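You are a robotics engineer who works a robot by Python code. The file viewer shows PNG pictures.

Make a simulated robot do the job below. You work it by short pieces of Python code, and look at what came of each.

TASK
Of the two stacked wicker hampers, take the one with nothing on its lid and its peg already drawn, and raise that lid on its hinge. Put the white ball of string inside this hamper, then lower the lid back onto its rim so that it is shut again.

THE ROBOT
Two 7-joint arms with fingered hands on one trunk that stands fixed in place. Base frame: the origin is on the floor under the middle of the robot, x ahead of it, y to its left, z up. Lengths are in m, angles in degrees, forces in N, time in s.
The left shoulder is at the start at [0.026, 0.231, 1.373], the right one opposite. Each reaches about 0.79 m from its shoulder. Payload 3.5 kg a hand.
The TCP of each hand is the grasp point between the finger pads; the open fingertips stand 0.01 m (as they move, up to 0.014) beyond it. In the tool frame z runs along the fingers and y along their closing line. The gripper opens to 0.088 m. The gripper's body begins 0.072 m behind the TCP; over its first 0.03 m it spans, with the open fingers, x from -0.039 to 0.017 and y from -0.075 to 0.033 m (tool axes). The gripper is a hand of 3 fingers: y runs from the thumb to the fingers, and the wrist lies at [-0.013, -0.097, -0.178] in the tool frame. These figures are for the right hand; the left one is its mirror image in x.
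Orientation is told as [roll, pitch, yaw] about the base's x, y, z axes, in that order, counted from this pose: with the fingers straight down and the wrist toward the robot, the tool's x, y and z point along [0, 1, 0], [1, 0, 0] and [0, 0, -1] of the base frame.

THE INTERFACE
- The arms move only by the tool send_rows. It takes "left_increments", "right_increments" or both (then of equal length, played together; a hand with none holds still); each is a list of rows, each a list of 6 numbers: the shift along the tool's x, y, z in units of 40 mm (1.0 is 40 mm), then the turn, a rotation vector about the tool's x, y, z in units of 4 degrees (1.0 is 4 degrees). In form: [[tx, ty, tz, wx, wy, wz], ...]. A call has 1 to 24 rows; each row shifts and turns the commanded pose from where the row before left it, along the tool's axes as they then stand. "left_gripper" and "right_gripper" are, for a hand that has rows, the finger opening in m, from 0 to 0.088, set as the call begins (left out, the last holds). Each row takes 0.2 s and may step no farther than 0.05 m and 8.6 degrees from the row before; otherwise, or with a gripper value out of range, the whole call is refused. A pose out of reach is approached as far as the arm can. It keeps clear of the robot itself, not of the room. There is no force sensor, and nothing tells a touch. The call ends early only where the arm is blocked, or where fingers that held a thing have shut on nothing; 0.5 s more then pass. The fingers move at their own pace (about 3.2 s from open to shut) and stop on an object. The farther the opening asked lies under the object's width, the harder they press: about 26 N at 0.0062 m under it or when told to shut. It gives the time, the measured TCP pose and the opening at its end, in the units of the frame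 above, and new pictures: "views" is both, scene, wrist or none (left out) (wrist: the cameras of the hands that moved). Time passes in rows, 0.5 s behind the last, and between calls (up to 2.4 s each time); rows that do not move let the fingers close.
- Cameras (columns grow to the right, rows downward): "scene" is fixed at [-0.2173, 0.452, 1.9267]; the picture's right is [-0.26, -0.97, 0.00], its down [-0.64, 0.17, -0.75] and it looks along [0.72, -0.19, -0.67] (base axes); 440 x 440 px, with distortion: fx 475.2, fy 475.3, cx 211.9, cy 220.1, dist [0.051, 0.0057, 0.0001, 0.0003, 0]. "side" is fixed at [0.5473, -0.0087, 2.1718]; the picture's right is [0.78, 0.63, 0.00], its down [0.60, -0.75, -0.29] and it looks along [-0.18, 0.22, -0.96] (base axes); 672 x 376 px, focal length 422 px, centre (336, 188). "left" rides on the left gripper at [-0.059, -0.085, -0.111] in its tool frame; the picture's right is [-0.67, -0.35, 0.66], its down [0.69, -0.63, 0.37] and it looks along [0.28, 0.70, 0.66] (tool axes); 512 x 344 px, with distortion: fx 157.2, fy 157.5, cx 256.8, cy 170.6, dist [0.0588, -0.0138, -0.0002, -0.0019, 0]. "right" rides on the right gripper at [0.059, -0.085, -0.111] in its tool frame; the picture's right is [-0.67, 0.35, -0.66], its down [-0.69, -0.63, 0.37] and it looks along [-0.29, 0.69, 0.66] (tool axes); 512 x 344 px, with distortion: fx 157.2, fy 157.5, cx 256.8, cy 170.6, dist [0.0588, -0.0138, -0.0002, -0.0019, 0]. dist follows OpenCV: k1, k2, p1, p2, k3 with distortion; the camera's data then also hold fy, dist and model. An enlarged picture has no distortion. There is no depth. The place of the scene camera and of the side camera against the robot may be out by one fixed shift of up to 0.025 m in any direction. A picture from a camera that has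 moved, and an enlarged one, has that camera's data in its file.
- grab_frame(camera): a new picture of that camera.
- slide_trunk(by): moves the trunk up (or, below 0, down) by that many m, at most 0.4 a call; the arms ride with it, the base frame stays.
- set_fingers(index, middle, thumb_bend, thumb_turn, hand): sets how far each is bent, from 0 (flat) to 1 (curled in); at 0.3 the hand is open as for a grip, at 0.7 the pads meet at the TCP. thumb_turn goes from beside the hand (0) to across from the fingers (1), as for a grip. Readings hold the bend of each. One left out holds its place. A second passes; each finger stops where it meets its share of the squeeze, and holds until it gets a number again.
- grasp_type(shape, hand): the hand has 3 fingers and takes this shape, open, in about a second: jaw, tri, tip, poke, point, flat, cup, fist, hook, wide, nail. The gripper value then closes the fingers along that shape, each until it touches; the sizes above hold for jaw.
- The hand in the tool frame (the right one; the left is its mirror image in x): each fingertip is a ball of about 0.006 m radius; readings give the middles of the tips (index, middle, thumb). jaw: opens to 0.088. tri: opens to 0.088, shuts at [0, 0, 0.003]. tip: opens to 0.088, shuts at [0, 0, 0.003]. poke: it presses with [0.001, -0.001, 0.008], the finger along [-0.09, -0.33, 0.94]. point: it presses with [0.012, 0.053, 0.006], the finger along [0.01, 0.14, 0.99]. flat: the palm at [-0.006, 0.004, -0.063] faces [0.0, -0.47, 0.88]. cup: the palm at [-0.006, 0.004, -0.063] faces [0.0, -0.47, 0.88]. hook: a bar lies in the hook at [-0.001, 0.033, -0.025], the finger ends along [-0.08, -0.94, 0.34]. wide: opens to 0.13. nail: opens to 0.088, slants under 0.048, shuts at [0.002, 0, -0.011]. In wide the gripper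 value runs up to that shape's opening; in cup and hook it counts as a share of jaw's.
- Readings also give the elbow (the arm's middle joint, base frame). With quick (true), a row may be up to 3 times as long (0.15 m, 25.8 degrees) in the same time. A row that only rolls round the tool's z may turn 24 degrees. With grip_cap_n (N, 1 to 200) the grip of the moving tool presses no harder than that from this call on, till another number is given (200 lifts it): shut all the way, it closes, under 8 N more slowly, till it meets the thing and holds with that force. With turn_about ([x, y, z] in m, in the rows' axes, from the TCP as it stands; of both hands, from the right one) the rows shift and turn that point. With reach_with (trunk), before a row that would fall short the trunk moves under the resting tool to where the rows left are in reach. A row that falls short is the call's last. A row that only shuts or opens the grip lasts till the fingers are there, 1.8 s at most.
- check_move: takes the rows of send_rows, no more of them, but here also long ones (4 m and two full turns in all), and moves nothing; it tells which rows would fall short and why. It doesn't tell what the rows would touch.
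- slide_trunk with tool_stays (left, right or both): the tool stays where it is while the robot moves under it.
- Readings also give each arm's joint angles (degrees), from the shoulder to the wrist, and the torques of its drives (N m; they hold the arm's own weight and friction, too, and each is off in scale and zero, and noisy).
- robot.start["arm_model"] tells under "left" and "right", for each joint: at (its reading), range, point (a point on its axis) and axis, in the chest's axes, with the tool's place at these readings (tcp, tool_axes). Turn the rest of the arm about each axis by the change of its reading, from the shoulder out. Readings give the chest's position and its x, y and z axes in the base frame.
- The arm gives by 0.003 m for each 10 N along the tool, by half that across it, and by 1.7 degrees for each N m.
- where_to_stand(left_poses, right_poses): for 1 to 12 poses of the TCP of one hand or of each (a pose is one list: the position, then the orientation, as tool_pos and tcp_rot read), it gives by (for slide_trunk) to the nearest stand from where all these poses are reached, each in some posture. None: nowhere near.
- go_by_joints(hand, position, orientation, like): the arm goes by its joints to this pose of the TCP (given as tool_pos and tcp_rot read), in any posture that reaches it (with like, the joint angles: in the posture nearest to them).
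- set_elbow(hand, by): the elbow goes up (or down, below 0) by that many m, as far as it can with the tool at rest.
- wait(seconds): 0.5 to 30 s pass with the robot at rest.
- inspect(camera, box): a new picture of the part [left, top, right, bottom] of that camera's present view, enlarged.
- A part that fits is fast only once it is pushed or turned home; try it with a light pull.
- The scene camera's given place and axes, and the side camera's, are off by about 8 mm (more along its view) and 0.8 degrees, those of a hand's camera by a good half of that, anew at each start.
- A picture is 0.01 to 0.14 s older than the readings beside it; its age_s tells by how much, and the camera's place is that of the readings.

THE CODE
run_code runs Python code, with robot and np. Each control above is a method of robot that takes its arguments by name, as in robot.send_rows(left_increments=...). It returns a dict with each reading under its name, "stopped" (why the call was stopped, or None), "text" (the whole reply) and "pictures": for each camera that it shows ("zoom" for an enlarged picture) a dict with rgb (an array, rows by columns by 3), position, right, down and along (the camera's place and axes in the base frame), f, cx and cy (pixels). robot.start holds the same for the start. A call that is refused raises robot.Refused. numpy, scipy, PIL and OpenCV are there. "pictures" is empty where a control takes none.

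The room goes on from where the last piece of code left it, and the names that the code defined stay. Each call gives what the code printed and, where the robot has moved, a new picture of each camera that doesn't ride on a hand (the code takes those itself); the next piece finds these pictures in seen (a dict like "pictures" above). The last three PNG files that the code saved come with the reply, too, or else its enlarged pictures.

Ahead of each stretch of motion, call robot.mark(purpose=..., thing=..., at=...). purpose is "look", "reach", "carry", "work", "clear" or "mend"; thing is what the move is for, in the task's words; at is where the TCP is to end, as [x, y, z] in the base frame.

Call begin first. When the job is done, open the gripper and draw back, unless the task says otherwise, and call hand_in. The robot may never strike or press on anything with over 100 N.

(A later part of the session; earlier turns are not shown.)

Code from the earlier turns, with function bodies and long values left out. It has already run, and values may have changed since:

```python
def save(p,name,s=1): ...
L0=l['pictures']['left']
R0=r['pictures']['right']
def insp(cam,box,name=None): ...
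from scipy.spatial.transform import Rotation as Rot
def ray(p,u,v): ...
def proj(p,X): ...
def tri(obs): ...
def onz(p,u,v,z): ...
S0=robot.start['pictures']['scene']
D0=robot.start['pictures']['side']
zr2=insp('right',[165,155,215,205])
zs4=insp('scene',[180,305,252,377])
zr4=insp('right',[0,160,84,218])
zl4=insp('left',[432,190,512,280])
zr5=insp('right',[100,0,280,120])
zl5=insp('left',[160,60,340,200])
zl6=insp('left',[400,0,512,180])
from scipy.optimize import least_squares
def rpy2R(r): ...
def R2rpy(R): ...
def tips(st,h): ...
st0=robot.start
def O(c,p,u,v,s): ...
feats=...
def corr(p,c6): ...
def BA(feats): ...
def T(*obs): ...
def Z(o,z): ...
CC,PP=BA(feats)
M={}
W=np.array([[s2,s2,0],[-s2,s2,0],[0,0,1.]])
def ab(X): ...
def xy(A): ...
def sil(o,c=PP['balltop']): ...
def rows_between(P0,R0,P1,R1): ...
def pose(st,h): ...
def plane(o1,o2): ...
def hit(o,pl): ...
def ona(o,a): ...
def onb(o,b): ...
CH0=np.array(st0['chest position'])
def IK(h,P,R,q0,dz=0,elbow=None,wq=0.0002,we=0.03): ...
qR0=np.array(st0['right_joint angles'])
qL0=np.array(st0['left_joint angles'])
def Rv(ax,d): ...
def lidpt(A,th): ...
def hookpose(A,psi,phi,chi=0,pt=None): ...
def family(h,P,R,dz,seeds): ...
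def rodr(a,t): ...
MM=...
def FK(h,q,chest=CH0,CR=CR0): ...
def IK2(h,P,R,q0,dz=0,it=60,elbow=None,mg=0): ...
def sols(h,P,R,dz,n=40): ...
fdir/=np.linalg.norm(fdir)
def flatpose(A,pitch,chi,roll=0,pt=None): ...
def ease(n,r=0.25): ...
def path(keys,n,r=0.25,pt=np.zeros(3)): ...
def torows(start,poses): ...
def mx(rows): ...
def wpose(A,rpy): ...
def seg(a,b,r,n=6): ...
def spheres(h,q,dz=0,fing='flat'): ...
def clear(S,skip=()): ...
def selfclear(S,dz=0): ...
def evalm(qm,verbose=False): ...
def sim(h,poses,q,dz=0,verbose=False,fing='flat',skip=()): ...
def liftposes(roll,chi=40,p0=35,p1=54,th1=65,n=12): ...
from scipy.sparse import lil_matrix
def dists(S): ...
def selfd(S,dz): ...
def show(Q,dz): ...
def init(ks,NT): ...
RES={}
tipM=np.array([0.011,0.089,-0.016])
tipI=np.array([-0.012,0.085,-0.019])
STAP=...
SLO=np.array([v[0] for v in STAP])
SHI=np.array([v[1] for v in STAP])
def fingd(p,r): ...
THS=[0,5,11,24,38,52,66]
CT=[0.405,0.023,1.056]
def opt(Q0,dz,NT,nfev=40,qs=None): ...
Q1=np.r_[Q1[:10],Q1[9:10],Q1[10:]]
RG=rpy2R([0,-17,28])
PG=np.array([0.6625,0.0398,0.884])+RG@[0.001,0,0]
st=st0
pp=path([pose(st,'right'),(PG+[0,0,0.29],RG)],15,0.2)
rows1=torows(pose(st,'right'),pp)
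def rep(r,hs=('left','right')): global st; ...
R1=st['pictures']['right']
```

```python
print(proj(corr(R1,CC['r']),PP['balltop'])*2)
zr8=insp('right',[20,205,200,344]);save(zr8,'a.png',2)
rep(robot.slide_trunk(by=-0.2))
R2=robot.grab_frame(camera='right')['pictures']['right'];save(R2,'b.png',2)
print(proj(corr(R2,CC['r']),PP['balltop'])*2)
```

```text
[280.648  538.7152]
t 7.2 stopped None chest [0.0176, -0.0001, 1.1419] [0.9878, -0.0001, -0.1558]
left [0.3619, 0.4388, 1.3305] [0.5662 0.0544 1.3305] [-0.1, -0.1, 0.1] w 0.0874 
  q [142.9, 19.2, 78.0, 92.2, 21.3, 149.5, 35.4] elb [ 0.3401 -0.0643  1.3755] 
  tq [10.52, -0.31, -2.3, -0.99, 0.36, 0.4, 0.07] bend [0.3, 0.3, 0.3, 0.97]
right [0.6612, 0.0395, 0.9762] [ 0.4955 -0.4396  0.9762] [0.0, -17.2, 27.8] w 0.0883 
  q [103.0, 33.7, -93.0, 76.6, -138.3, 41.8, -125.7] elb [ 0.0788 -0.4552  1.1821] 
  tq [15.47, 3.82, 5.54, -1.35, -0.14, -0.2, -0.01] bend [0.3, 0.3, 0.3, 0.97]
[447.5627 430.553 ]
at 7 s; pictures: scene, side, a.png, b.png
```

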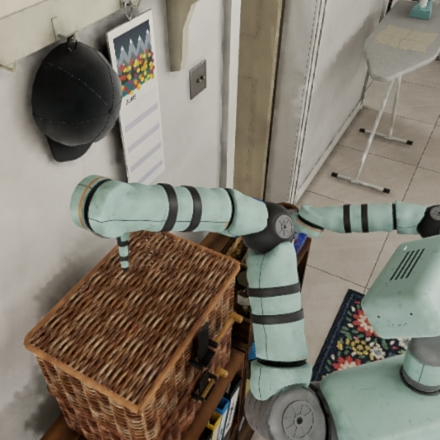

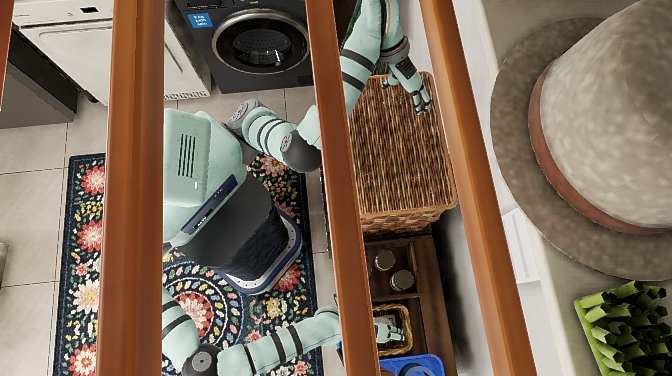

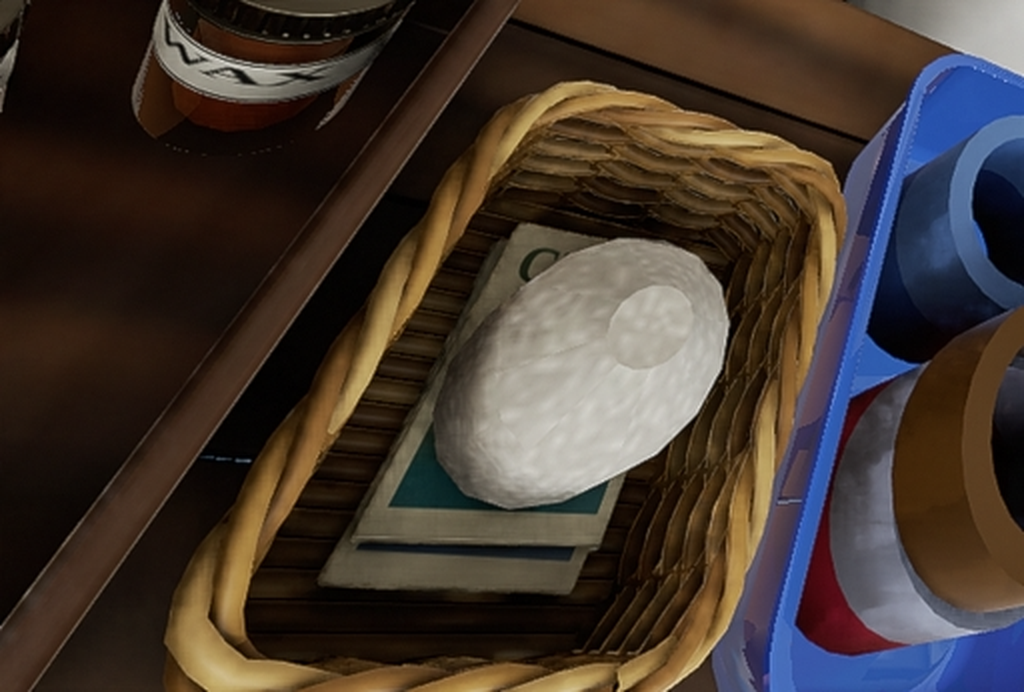

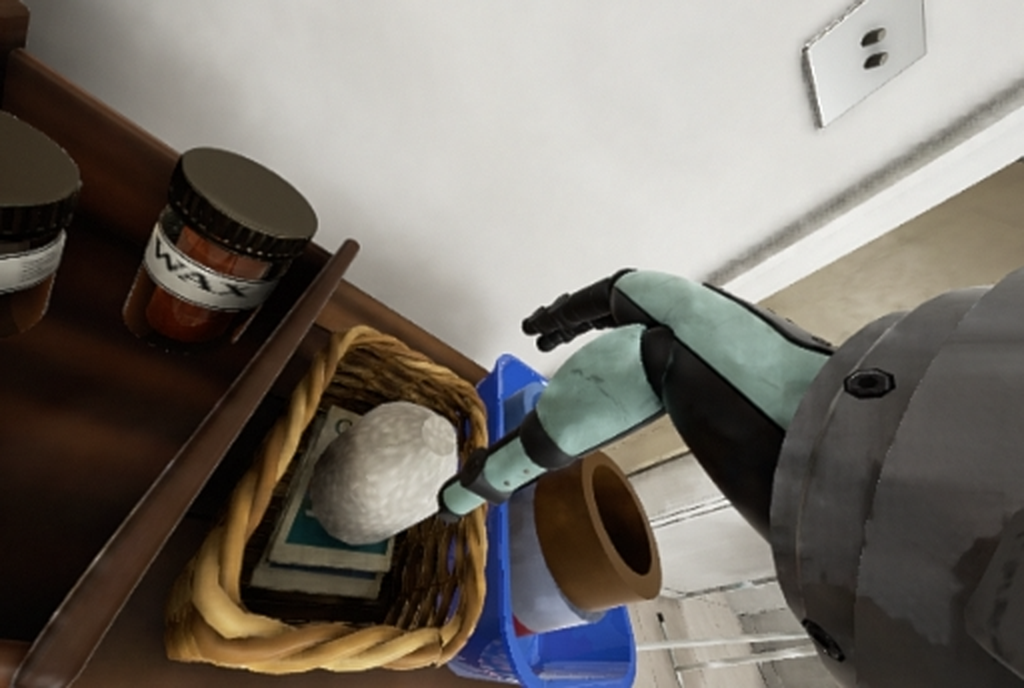

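```python
zr9=insp('right',[70,150,290,344]);save(zr9,'a.png',2.4)
zr10=insp('right',[0,50,200,200]);save(zr10,'b.png',2)
zs9=insp('scene',[10,10,230,230]);save(zs9,'c.png',2)
print(proj(corr(zr9,CC['r']),PP['balltop'])*2.4,proj(corr(zr8,CC['r']),PP['balltop'])*2,proj(corr(zr10,CC['r']),PP['jarA'])*2)
```

```text
[788.1065 288.8964] [654.3188 325.0852] [638.0932 207.9293]
at 7 s; pictures: a.png, b.png, c.png
```

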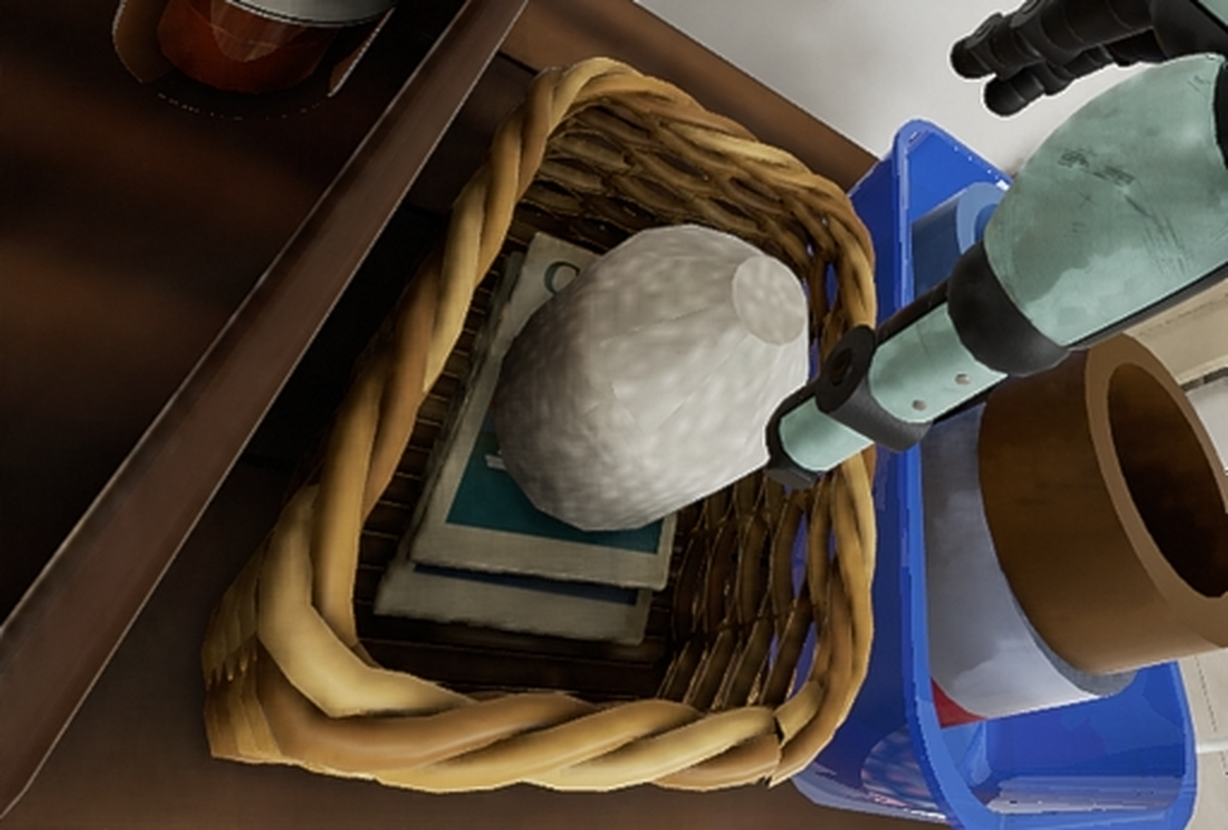

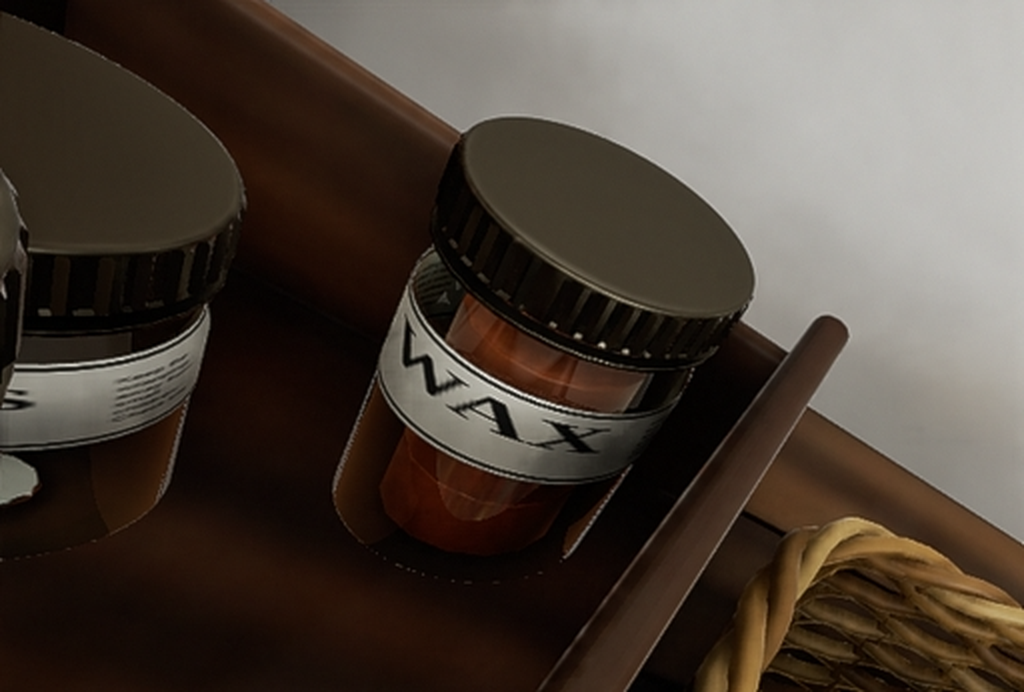

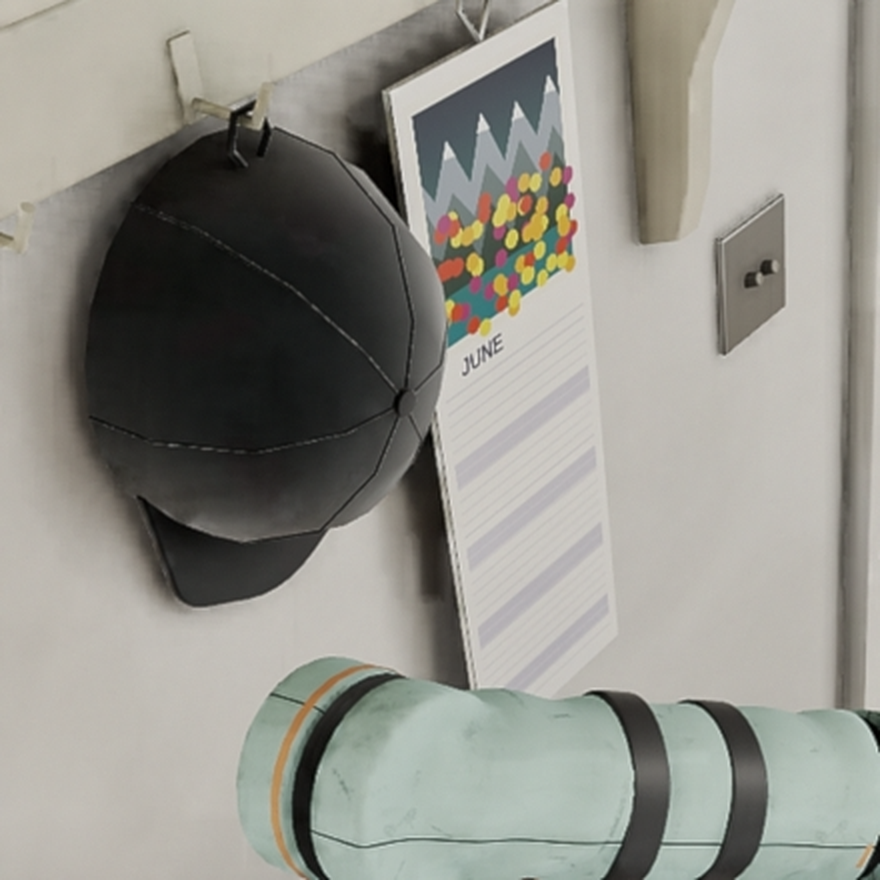

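```python
feats['balltop']+=[O('r',zr8,650,327,2),O('r',zr9,768,299,2.4)]
feats['jarA']+=[O('r',R1,142,383,2),O('r',zr10,607,212,2)]
feats['switch']+=[O('r',R1,716,204,2),O('s',zs9,783,194,2)]
feats['calBR']+=[O('r',R1,429,150,2)]
feats['swBL']=[O('r',zr5,812,479,2),O('r',R1,618,205,2),O('r',R2,805,47,2),O('s',zs9,725,354,2),O('l',zl6,210,291,2.5)]
feats['swBR']=[O('r',zr5,891,523,2),O('r',R1,651,251,2),O('r',R2,822,128,2),O('s',zs9,785,305,2),O('l',zl6,229,217,2.5)]
feats['packetFR']=[O('r',zr2,584,467,2),O('r',zr8,598,548,2),O('r',zr9,666,587,2.4)]
feats['packetFL']=[O('r',zr2,396,479,2),O('r',zr8,352,540,2),O('r',zr9,411,559,2.4)]
feats['capbtn']=[O('s',zs9,405,403,2),O('l',zl5,627,340,2.5)]
feats['caphook']=[O('s',zs9,263,86,2),O('l',zl5,99,63,2.5)]
CC,PP=BA(feats)
for k in ['balltop','packetFR','packetFL','capbtn','jarB']:print(k,ab(PP[k]))
print('rim FR knot',ab(T(O('r',zr2,662,518,2),O('r',zr8,620,680,2),O('r',zr9,776,720,2.4))[0]))
for q in [(500,700),(600,700),(390,675),(358,600)]: print(ab(Z(O('r',zr9,*q,2.4),0.9)))
```

```text
balltop [0.6643 0.0404 0.9187] [np.float64(0.7), np.float64(0.7), np.float64(0.5), np.float64(0.6), np.float64(0.3), np.float64(0.3)]
jarA [0.6259 0.191  0.9296] [np.float64(0.9), np.float64(1.6), np.float64(0.6), np.float64(0.6), np.float64(1.0)]
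jarB [0.5167 0.1303 0.9677] [np.float64(0.3), np.float64(0.6), np.float64(0.6)]
bluetape [ 0.8242 -0.0045  0.906 ] [np.float64(0.8), np.float64(1.0), np.float64(3.4)]
rugc [ 1.0712 -0.6634  0.0056] [np.float64(0.5), np.float64(1.1), np.float64(1.5)]
flower1 [ 0.6414 -0.4477  0.0056] [np.float64(0.5), np.float64(0.6)]
calBL [0.6942 0.3878 1.1546] [np.float64(0.7), np.float64(0.9), np.float64(0.9)]
calBR [0.798  0.2823 1.1564] [np.float64(0.4), np.float64(0.5), np.float64(0.5), np.float64(0.1)]
switch [1.0143 0.1059 1.3512] [np.float64(0.5), np.float64(0.7), np.float64(0.5), np.float64(0.8), np.float64(0.7)]
foot1 [ 2.3754 -1.4419  0.0319] [np.float64(1.0), np.float64(0.8)]
foot2 [ 1.6953 -1.2378  0.0374] [np.float64(0.1), np.float64(0.1)]
screw1 [0.1871 0.0926 0.2448] [np.float64(0.3), np.float64(0.2)]
screw2 [0.1779 0.129  0.2463] [np.float64(0.3), np.float64(0.2)]
screw3 [0.1496 0.1571 0.2458] [np.float64(0.1), np.float64(0.1)]
peghead [0.3384 0.2224 1.0699] [np.float64(0.5), np.float64(0.3), np.float64(0.4)]
Rindex [0.3917 0.0199 1.5273] [np.float64(0.2), np.float64(0.1)]
Rmid [0.3923 0.0055 1.5267] [np.float64(0.4), np.float64(0.2)]
Lindex [0.4138 0.4334 1.5271] [np.float64(0.1)]
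Lmid [0.4144 0.4477 1.526 ] [np.float64(0.1), np.float64(0.3)]
swBL [0.9563 0.1673 1.2659] [np.float64(1.1), np.float64(0.8), np.float64(1.8), np.float64(1.7), np.float64(0.2)]
swBR [1.0147 0.1058 1.2655] [np.float64(1.0), np.float64(1.3), np.float64(1.1), np.float64(0.4), np.float64(0.5)]
packetFR [ 0.6592 -0.0139  0.8339] [np.float64(1.2), np.float64(0.2), np.float64(0.2)]
packetFL [0.6118 0.0329 0.8267] [np.float64(1.0), np.float64(0.7), np.float64(0.7)]
capbtn [0.5572 0.409  1.4861] [np.float64(0.1), np.float64(0.0)]
caphook [0.5986 0.4448 1.6203] [np.float64(0.6), np.float64(0.2)]
s [ 17.    7.9 -27.2] [-1.1   0.41  0.22]
d [-16.9  -7.    5.8] [-0.02  0.35 -0.13]
l [1.3 0.2 8.9] [-0.25 -0.1  -0.  ]
r [ 0.5  0.5 -1.8] [-0.17 -0.61 -0.12]
balltop [ 0.4983 -0.4411  0.9187]
packetFR [ 0.4562 -0.476   0.8339]
packetFL [ 0.4559 -0.4093  0.8267]
capbtn [ 0.6832 -0.1048  1.4861]
jarB [ 0.4575 -0.2733  0.9677]
rim FR knot [ 0.4214 -0.4798  0.8857]
[ 0.4205 -0.4119  0.9   ]
[ 0.4214 -0.4294  0.9   ]
[ 0.4227 -0.3941  0.9   ]
[ 0.4313 -0.3855  0.9   ]
at 7 s; pictures: none, as the robot has not moved
```

```python
PG=np.array([0.6643,0.0404,0.878])+RG@[0.001,0,0]
def go(h,keys,n,r=0.25,pt=np.zeros(3),check=True,**kw):
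    rows=torows(pose(st,h),path([pose(st,h)]+keys,n,r,pt));print(mx(rows))
    if check:
        t=robot.check_move(**{h+'_increments':rows})['text']
        assert t.startswith('every row'),t
    rep(robot.send_rows(**{h+'_increments':rows},**kw),[h])
robot.mark(purpose='reach',thing='white ball of string',at=PG.round(4).tolist())
go('right',[(PG,RG)],7,0.3,views='wrist')
save(st['pictures']['right'],'a.png',2)
z=insp('side',[355,295,425,365]);save(z,'b.png',1.4)
```

```text
(np.float64(0.0201), np.float64(0.1))
t 8.9 stopped None chest [0.0202, 0.0007, 1.1421] [0.9877, -0.0001, -0.1565]
right [0.665, 0.0413, 0.8757] [ 0.4994 -0.441   0.8757] [0.0, -17.1, 28.2] w 0.0883 
  q [91.9, 27.1, -93.2, 68.2, -149.9, 35.6, -119.0] elb [ 0.0894 -0.4453  1.119 ] 
  tq [16.03, 3.34, 5.52, -0.44, -0.21, -0.07, 0.05] bend [0.3, 0.3, 0.3, 0.97]
right joints allow a turn about the tool's z of [80.0, -10.0]
at 9 s; pictures: scene, side, a.png, b.png
```

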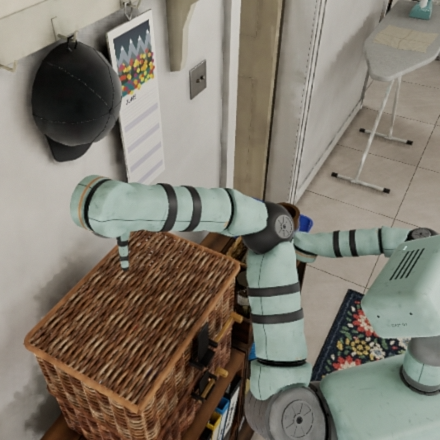

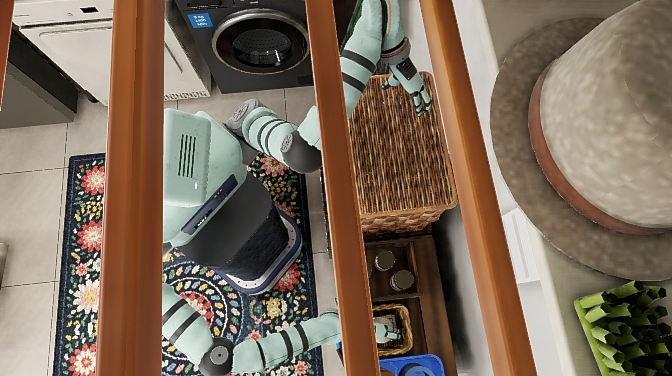

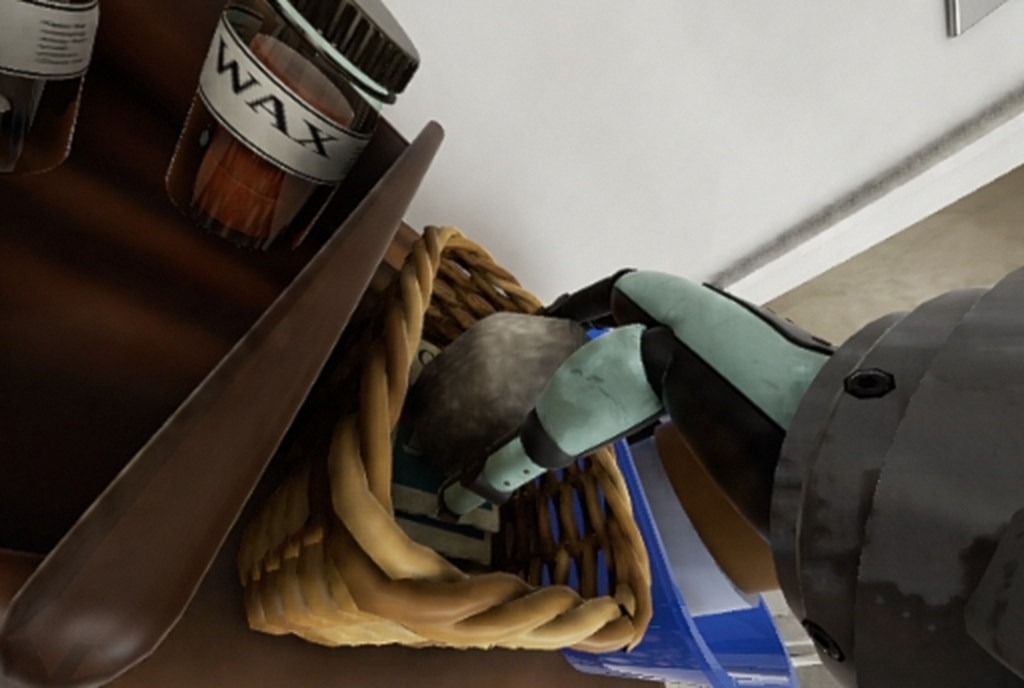

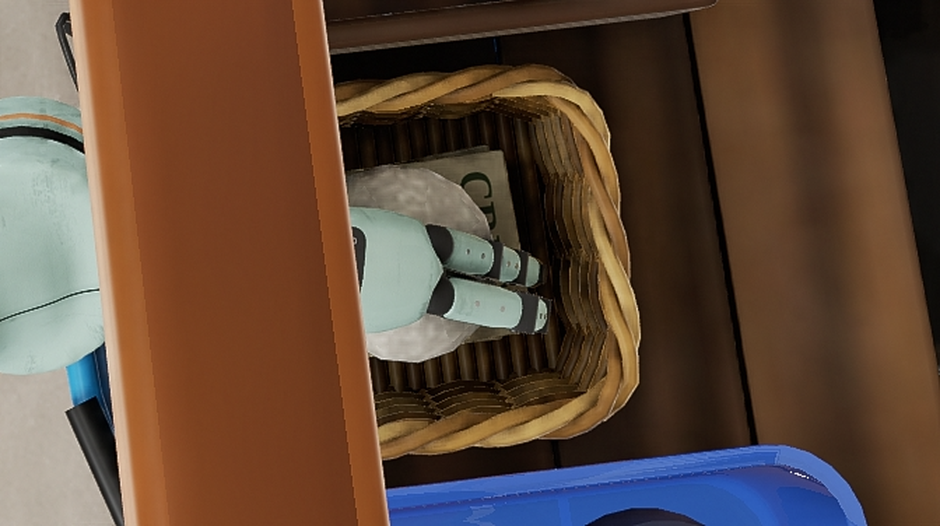

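```python
rep(robot.send_rows(right_increments=[[0]*6],right_gripper=0.0,grip_cap_n=12,views='wrist'),['right'])
print(st['right_fingertips'])
save(st['pictures']['right'],'a.png',2)
stG=st
```

```text
t 10.6 stopped None chest [0.0205, 0.0008, 1.142] [0.9876, -0.0001, -0.1568]
right [0.6652, 0.0413, 0.8752] [ 0.4996 -0.4412  0.8752] [0.0, -17.1, 28.2] w 0.0651 
  q [91.9, 27.1, -93.2, 68.2, -149.9, 35.6, -119.0] elb [ 0.0878 -0.449   1.114 ] 
  tq [16.1, 3.43, 5.57, -0.11, -0.27, -0.13, 0.11] bend [0.4, 0.41, 0.41, 0.99]
right joints allow a turn about the tool's z of [80.0, -10.0]
[[0.004, 0.0379, 0.0044], [-0.0087, 0.0365, 0.0029], [0.0006, -0.0378, 0.0027]]
at 11 s; pictures: scene, side, a.png
```

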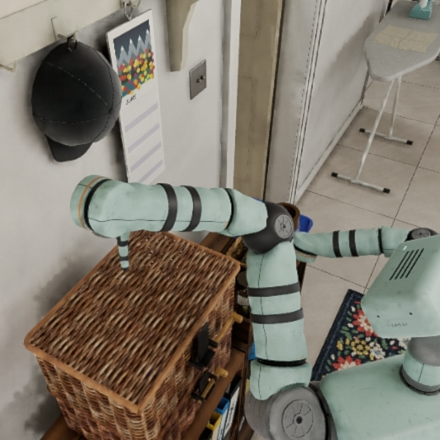

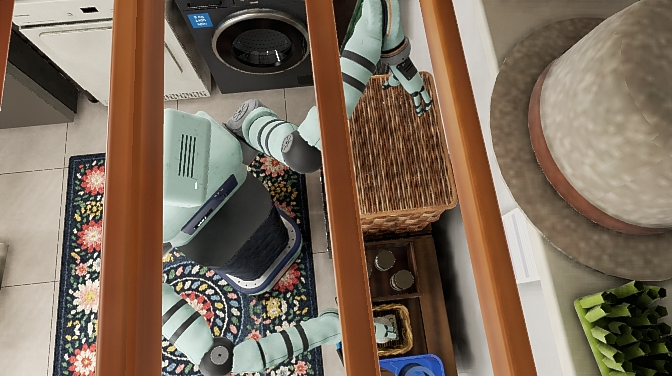

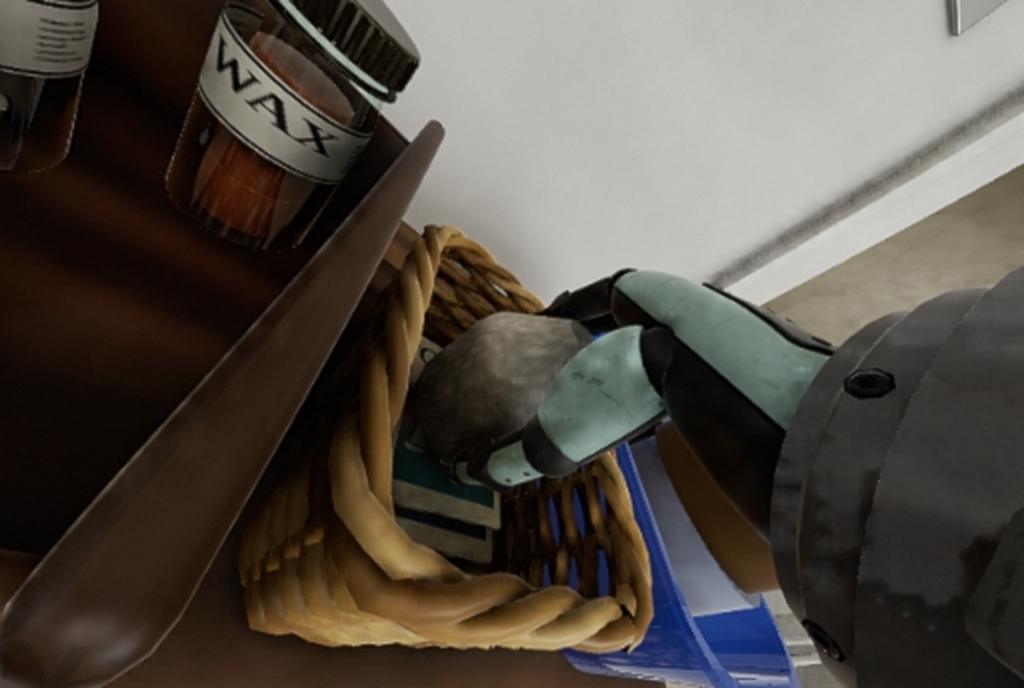

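```python
robot.mark(purpose='carry',thing='white ball of string',at=(PG+[0,0,0.355]).round(4).tolist())
go('right',[(PG+[0,0,0.22],RG)],9,0.35,views='wrist')
save(st['pictures']['right'],'a.png',2)
```

```text
(np.float64(0.0381), np.float64(0.0))
t 12.9 stopped None chest [0.0203, 0.0008, 1.142] [0.9877, -0.0001, -0.1567]
right [0.6634, 0.0414, 1.0981] [ 0.4984 -0.4398  1.0981] [-0.1, -16.9, 27.9] w 0.0513 
  q [115.8, 36.7, -91.8, 73.5, -116.8, 47.1, -143.0] elb [ 0.0695 -0.4447  1.2587] 
  tq [16.4, 4.66, 5.6, -2.0, -0.29, -0.19, 0.05] bend [0.46, 0.47, 0.46, 1.0]
right joints allow a turn about the tool's z of [80.0, -10.0]
at 13 s; pictures: scene, side, a.png
```

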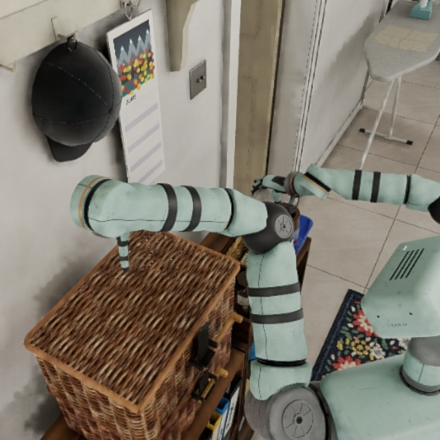

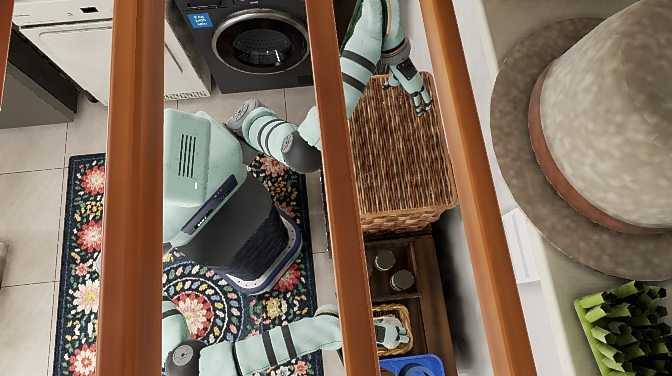

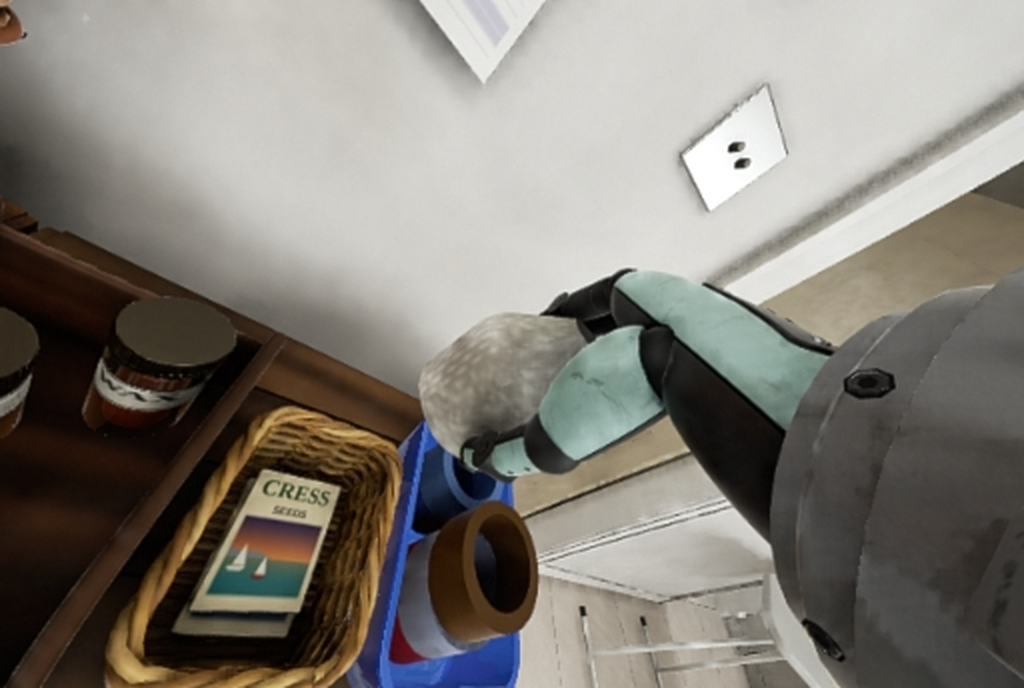

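```python
print(st['right_fingertips'])
r=robot.inspect(camera='right',box=[190,120,350,260]);save(r['pictures']['zoom'],'a.png',2);zrb=r['pictures']['zoom']
print({k:v for k,v in r.items() if k not in('pictures',)})
z=insp('side',[355,295,425,365]);save(z,'b.png',1.4)
z=insp('scene',[235,155,315,235]);save(z,'c.png',2)
```

```text
[[0.0056, 0.0322, 0.0033], [-0.0083, 0.0307, 0.0036], [-0.0002, -0.0309, 0.003]]
{'stopped': None, 'text': '2.50 times; it has an f, cx and cy of its own', '2.50 times; it has an f, cx and cy of its own': ''}
at 13 s; pictures: a.png, b.png, c.png
```

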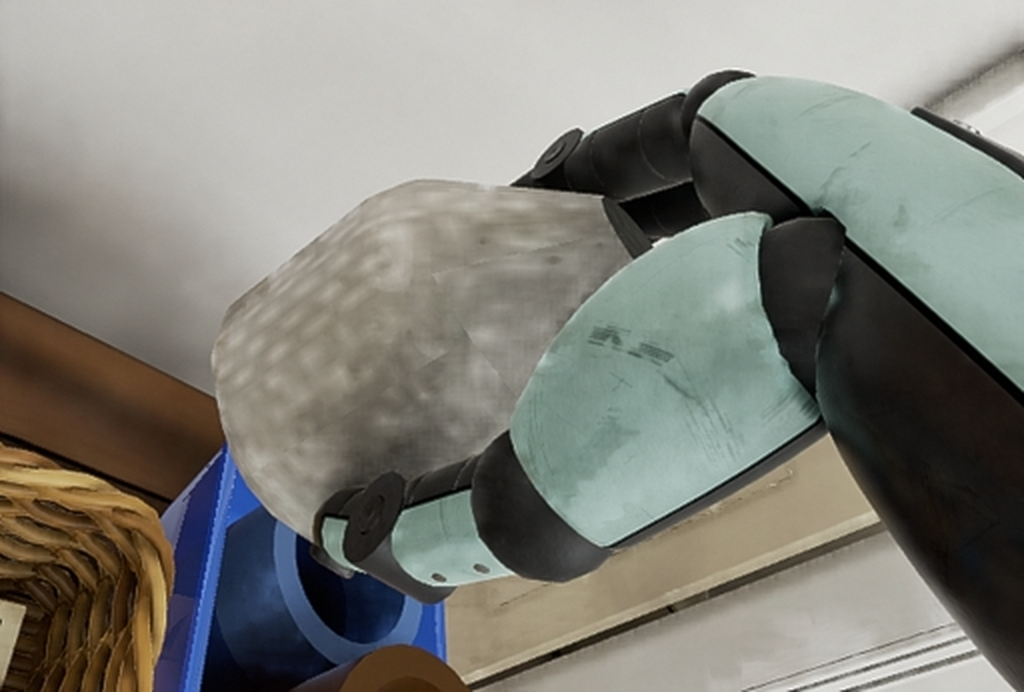

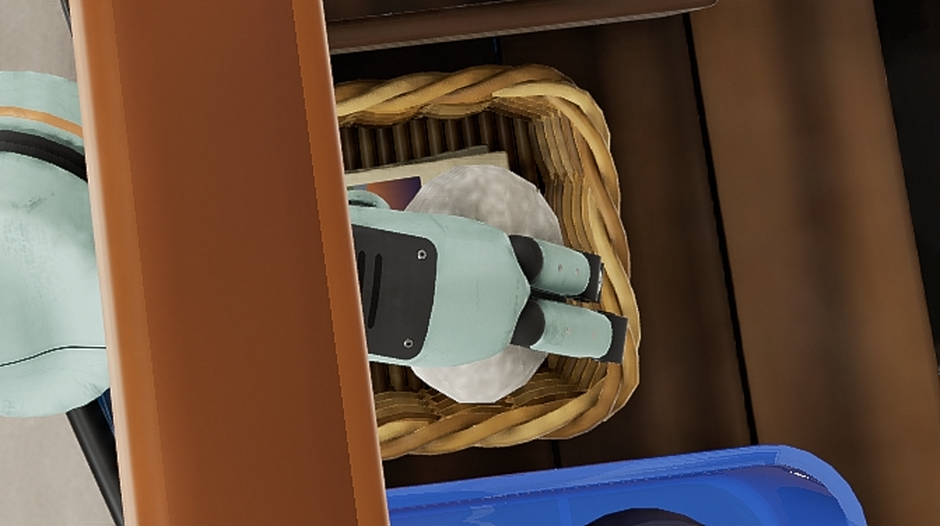

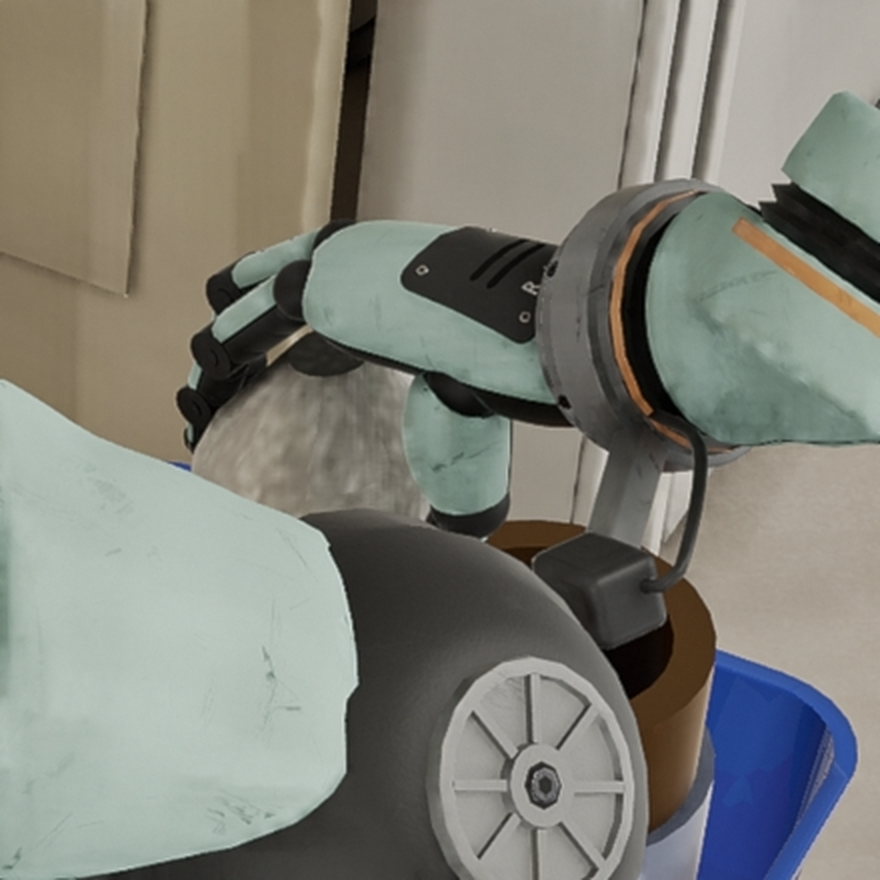

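```python
rep(robot.slide_trunk(by=0.14))
robot.mark(purpose='reach',thing='hasp of the upper hamper\'s lid',at=flatpose([0.405,0.024,1.052],15,44,-15,tipM)[0].round(4).tolist())
rep(robot.grasp_type(shape='flat',hand='left'))
print(st['left_fingertips'],st['right_fingertips'],st['chest axes'])
L1=robot.grab_frame(camera='left')['pictures']['left'];save(L1,'a.png',2)
M['strapTopFar']=T(O('s',zs4,368,234,2.2),O('l',zl4,714,458,2.5))
M['strapTopNear']=T(O('s',zs4,238,422,2.2),O('l',zl4,741,686,2.5))
M['footFar']=T(O('s',zs4,477,627,2.2),O('l',zl4,780,518,2.5),O('r',zr4,42,420,2))
M['footNear']=T(O('s',zs4,353,828,2.2),O('l',zl4,804,717,2.5))
M['stapleFar']=T(O('s',zs4,498,527,2.2),O('l',zl4,763,462,2.5),O('r',zr4,115,380,2))
M['stapleNear']=T(O('s',zs4,305,828,2.2),O('l',zl4,804,766,2.5))
M['farback']=T(O('s',S0,354,561,2.5),O('l',L0,636,323,2),O('r',R0,241,167,2),O('d',D0,457,206,1))
M['farfront']=T(O('s',S0,601,660,2.5),O('l',L0,886,306,2),O('r',R0,242,333,2))
M['nearback']=T(O('s',S0,61,858,2.5),O('l',L0,603,583,2),O('d',D0,430,72,1))
for k in ['strapTopFar','strapTopNear','footFar','footNear','stapleFar','stapleNear','farback','farfront','nearback']:print(k,ab(M[k][0]),M[k][1])
```

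```text
t 15.2 stopped None chest [-0.0169, 0.0013, 1.2844] [0.9995, 0.0, -0.0321]
left [0.3663, 0.4393, 1.4688] [0.5696 0.0516 1.4688] [0.1, -0.1, -0.1] w 0.0874 
  q [128.8, 17.9, 77.9, 88.5, 26.3, 154.5, 36.5] elb [ 0.3338 -0.0481  1.4974] 
  tq [13.01, 1.08, -2.96, -0.87, 0.24, 0.34, 0.03] bend [0.3, 0.3, 0.3, 0.97]
right [0.6651, 0.0423, 1.2366] [ 0.5002 -0.4404  1.2366] [-0.3, -16.9, 28.2] w 0.0494 
  q [107.4, 28.1, -92.9, 58.0, -105.1, 42.7, -155.3] elb [ 0.0677 -0.3987  1.3887] 
  tq [17.19, 5.07, 5.04, -1.93, -0.2, -0.27, 0.09] bend [0.47, 0.48, 0.48, 1.0]
t 16.1 stopped None chest [-0.0171, 0.0012, 1.2844] [0.9995, 0.0, -0.0319]
left [0.3646, 0.4398, 1.4689] [0.5688 0.0532 1.4689] [0.1, 0.0, -0.1] w 0.0002 
  q [129.1, 17.9, 78.0, 88.4, 26.0, 154.5, 36.5] elb [ 0.3343 -0.0447  1.4969] 
  tq [13.14, 1.11, -2.85, -0.48, 0.29, 0.34, 0.01] bend [0.0, 0.03, 0.33, 0.07]
right [0.6634, 0.0421, 1.2379] [ 0.4989 -0.4393  1.2379] [-0.3, -16.9, 28.2] w 0.0498 
  q [107.5, 28.2, -92.9, 58.1, -105.1, 42.7, -155.2] elb [ 0.0677 -0.3987  1.3887] 
  tq [17.38, 5.33, 4.9, -2.1, -0.2, -0.33, 0.08] bend [0.47, 0.48, 0.48, 1.0]
[[-0.0089, 0.0799, -0.0179], [0.0086, 0.0844, -0.0119], [-0.0409, 0.0437, -0.0372]] [[0.0053, 0.0307, 0.0028], [-0.0092, 0.0318, 0.0035], [-0.0002, -0.0309, 0.003]] [[0.9995, 0.0, -0.0319], [0.0, 1.0, -0.0008], [0.0319, 0.0008, 0.9995]]
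strapTopFar [0.4154 0.0115 1.1545] [0.0004, 0.0004]
strapTopNear [0.4152 0.0499 1.1566] [0.001, 0.001]
footFar [0.3965 0.0106 1.0628] [0.0003, 0.0007, 0.0005]
footNear [0.3964 0.0502 1.0631] [0.0006, 0.0006]
stapleFar [0.3991 0.001  1.0758] [0.0009, 0.0008, 0.0005]
stapleNear [0.3989 0.06   1.0756] [0.0006, 0.0006]
farback [ 0.6976 -0.1605  1.1496] [0.0023, 0.0021, 0.0011, 0.0029]
farfront [ 0.4307 -0.1606  1.1513] [0.0017, 0.0027, 0.0041]
nearback [0.696  0.2188 1.1538] [0.0029, 0.0024, 0.0028]
at 16 s; pictures: scene, side, a.png
```

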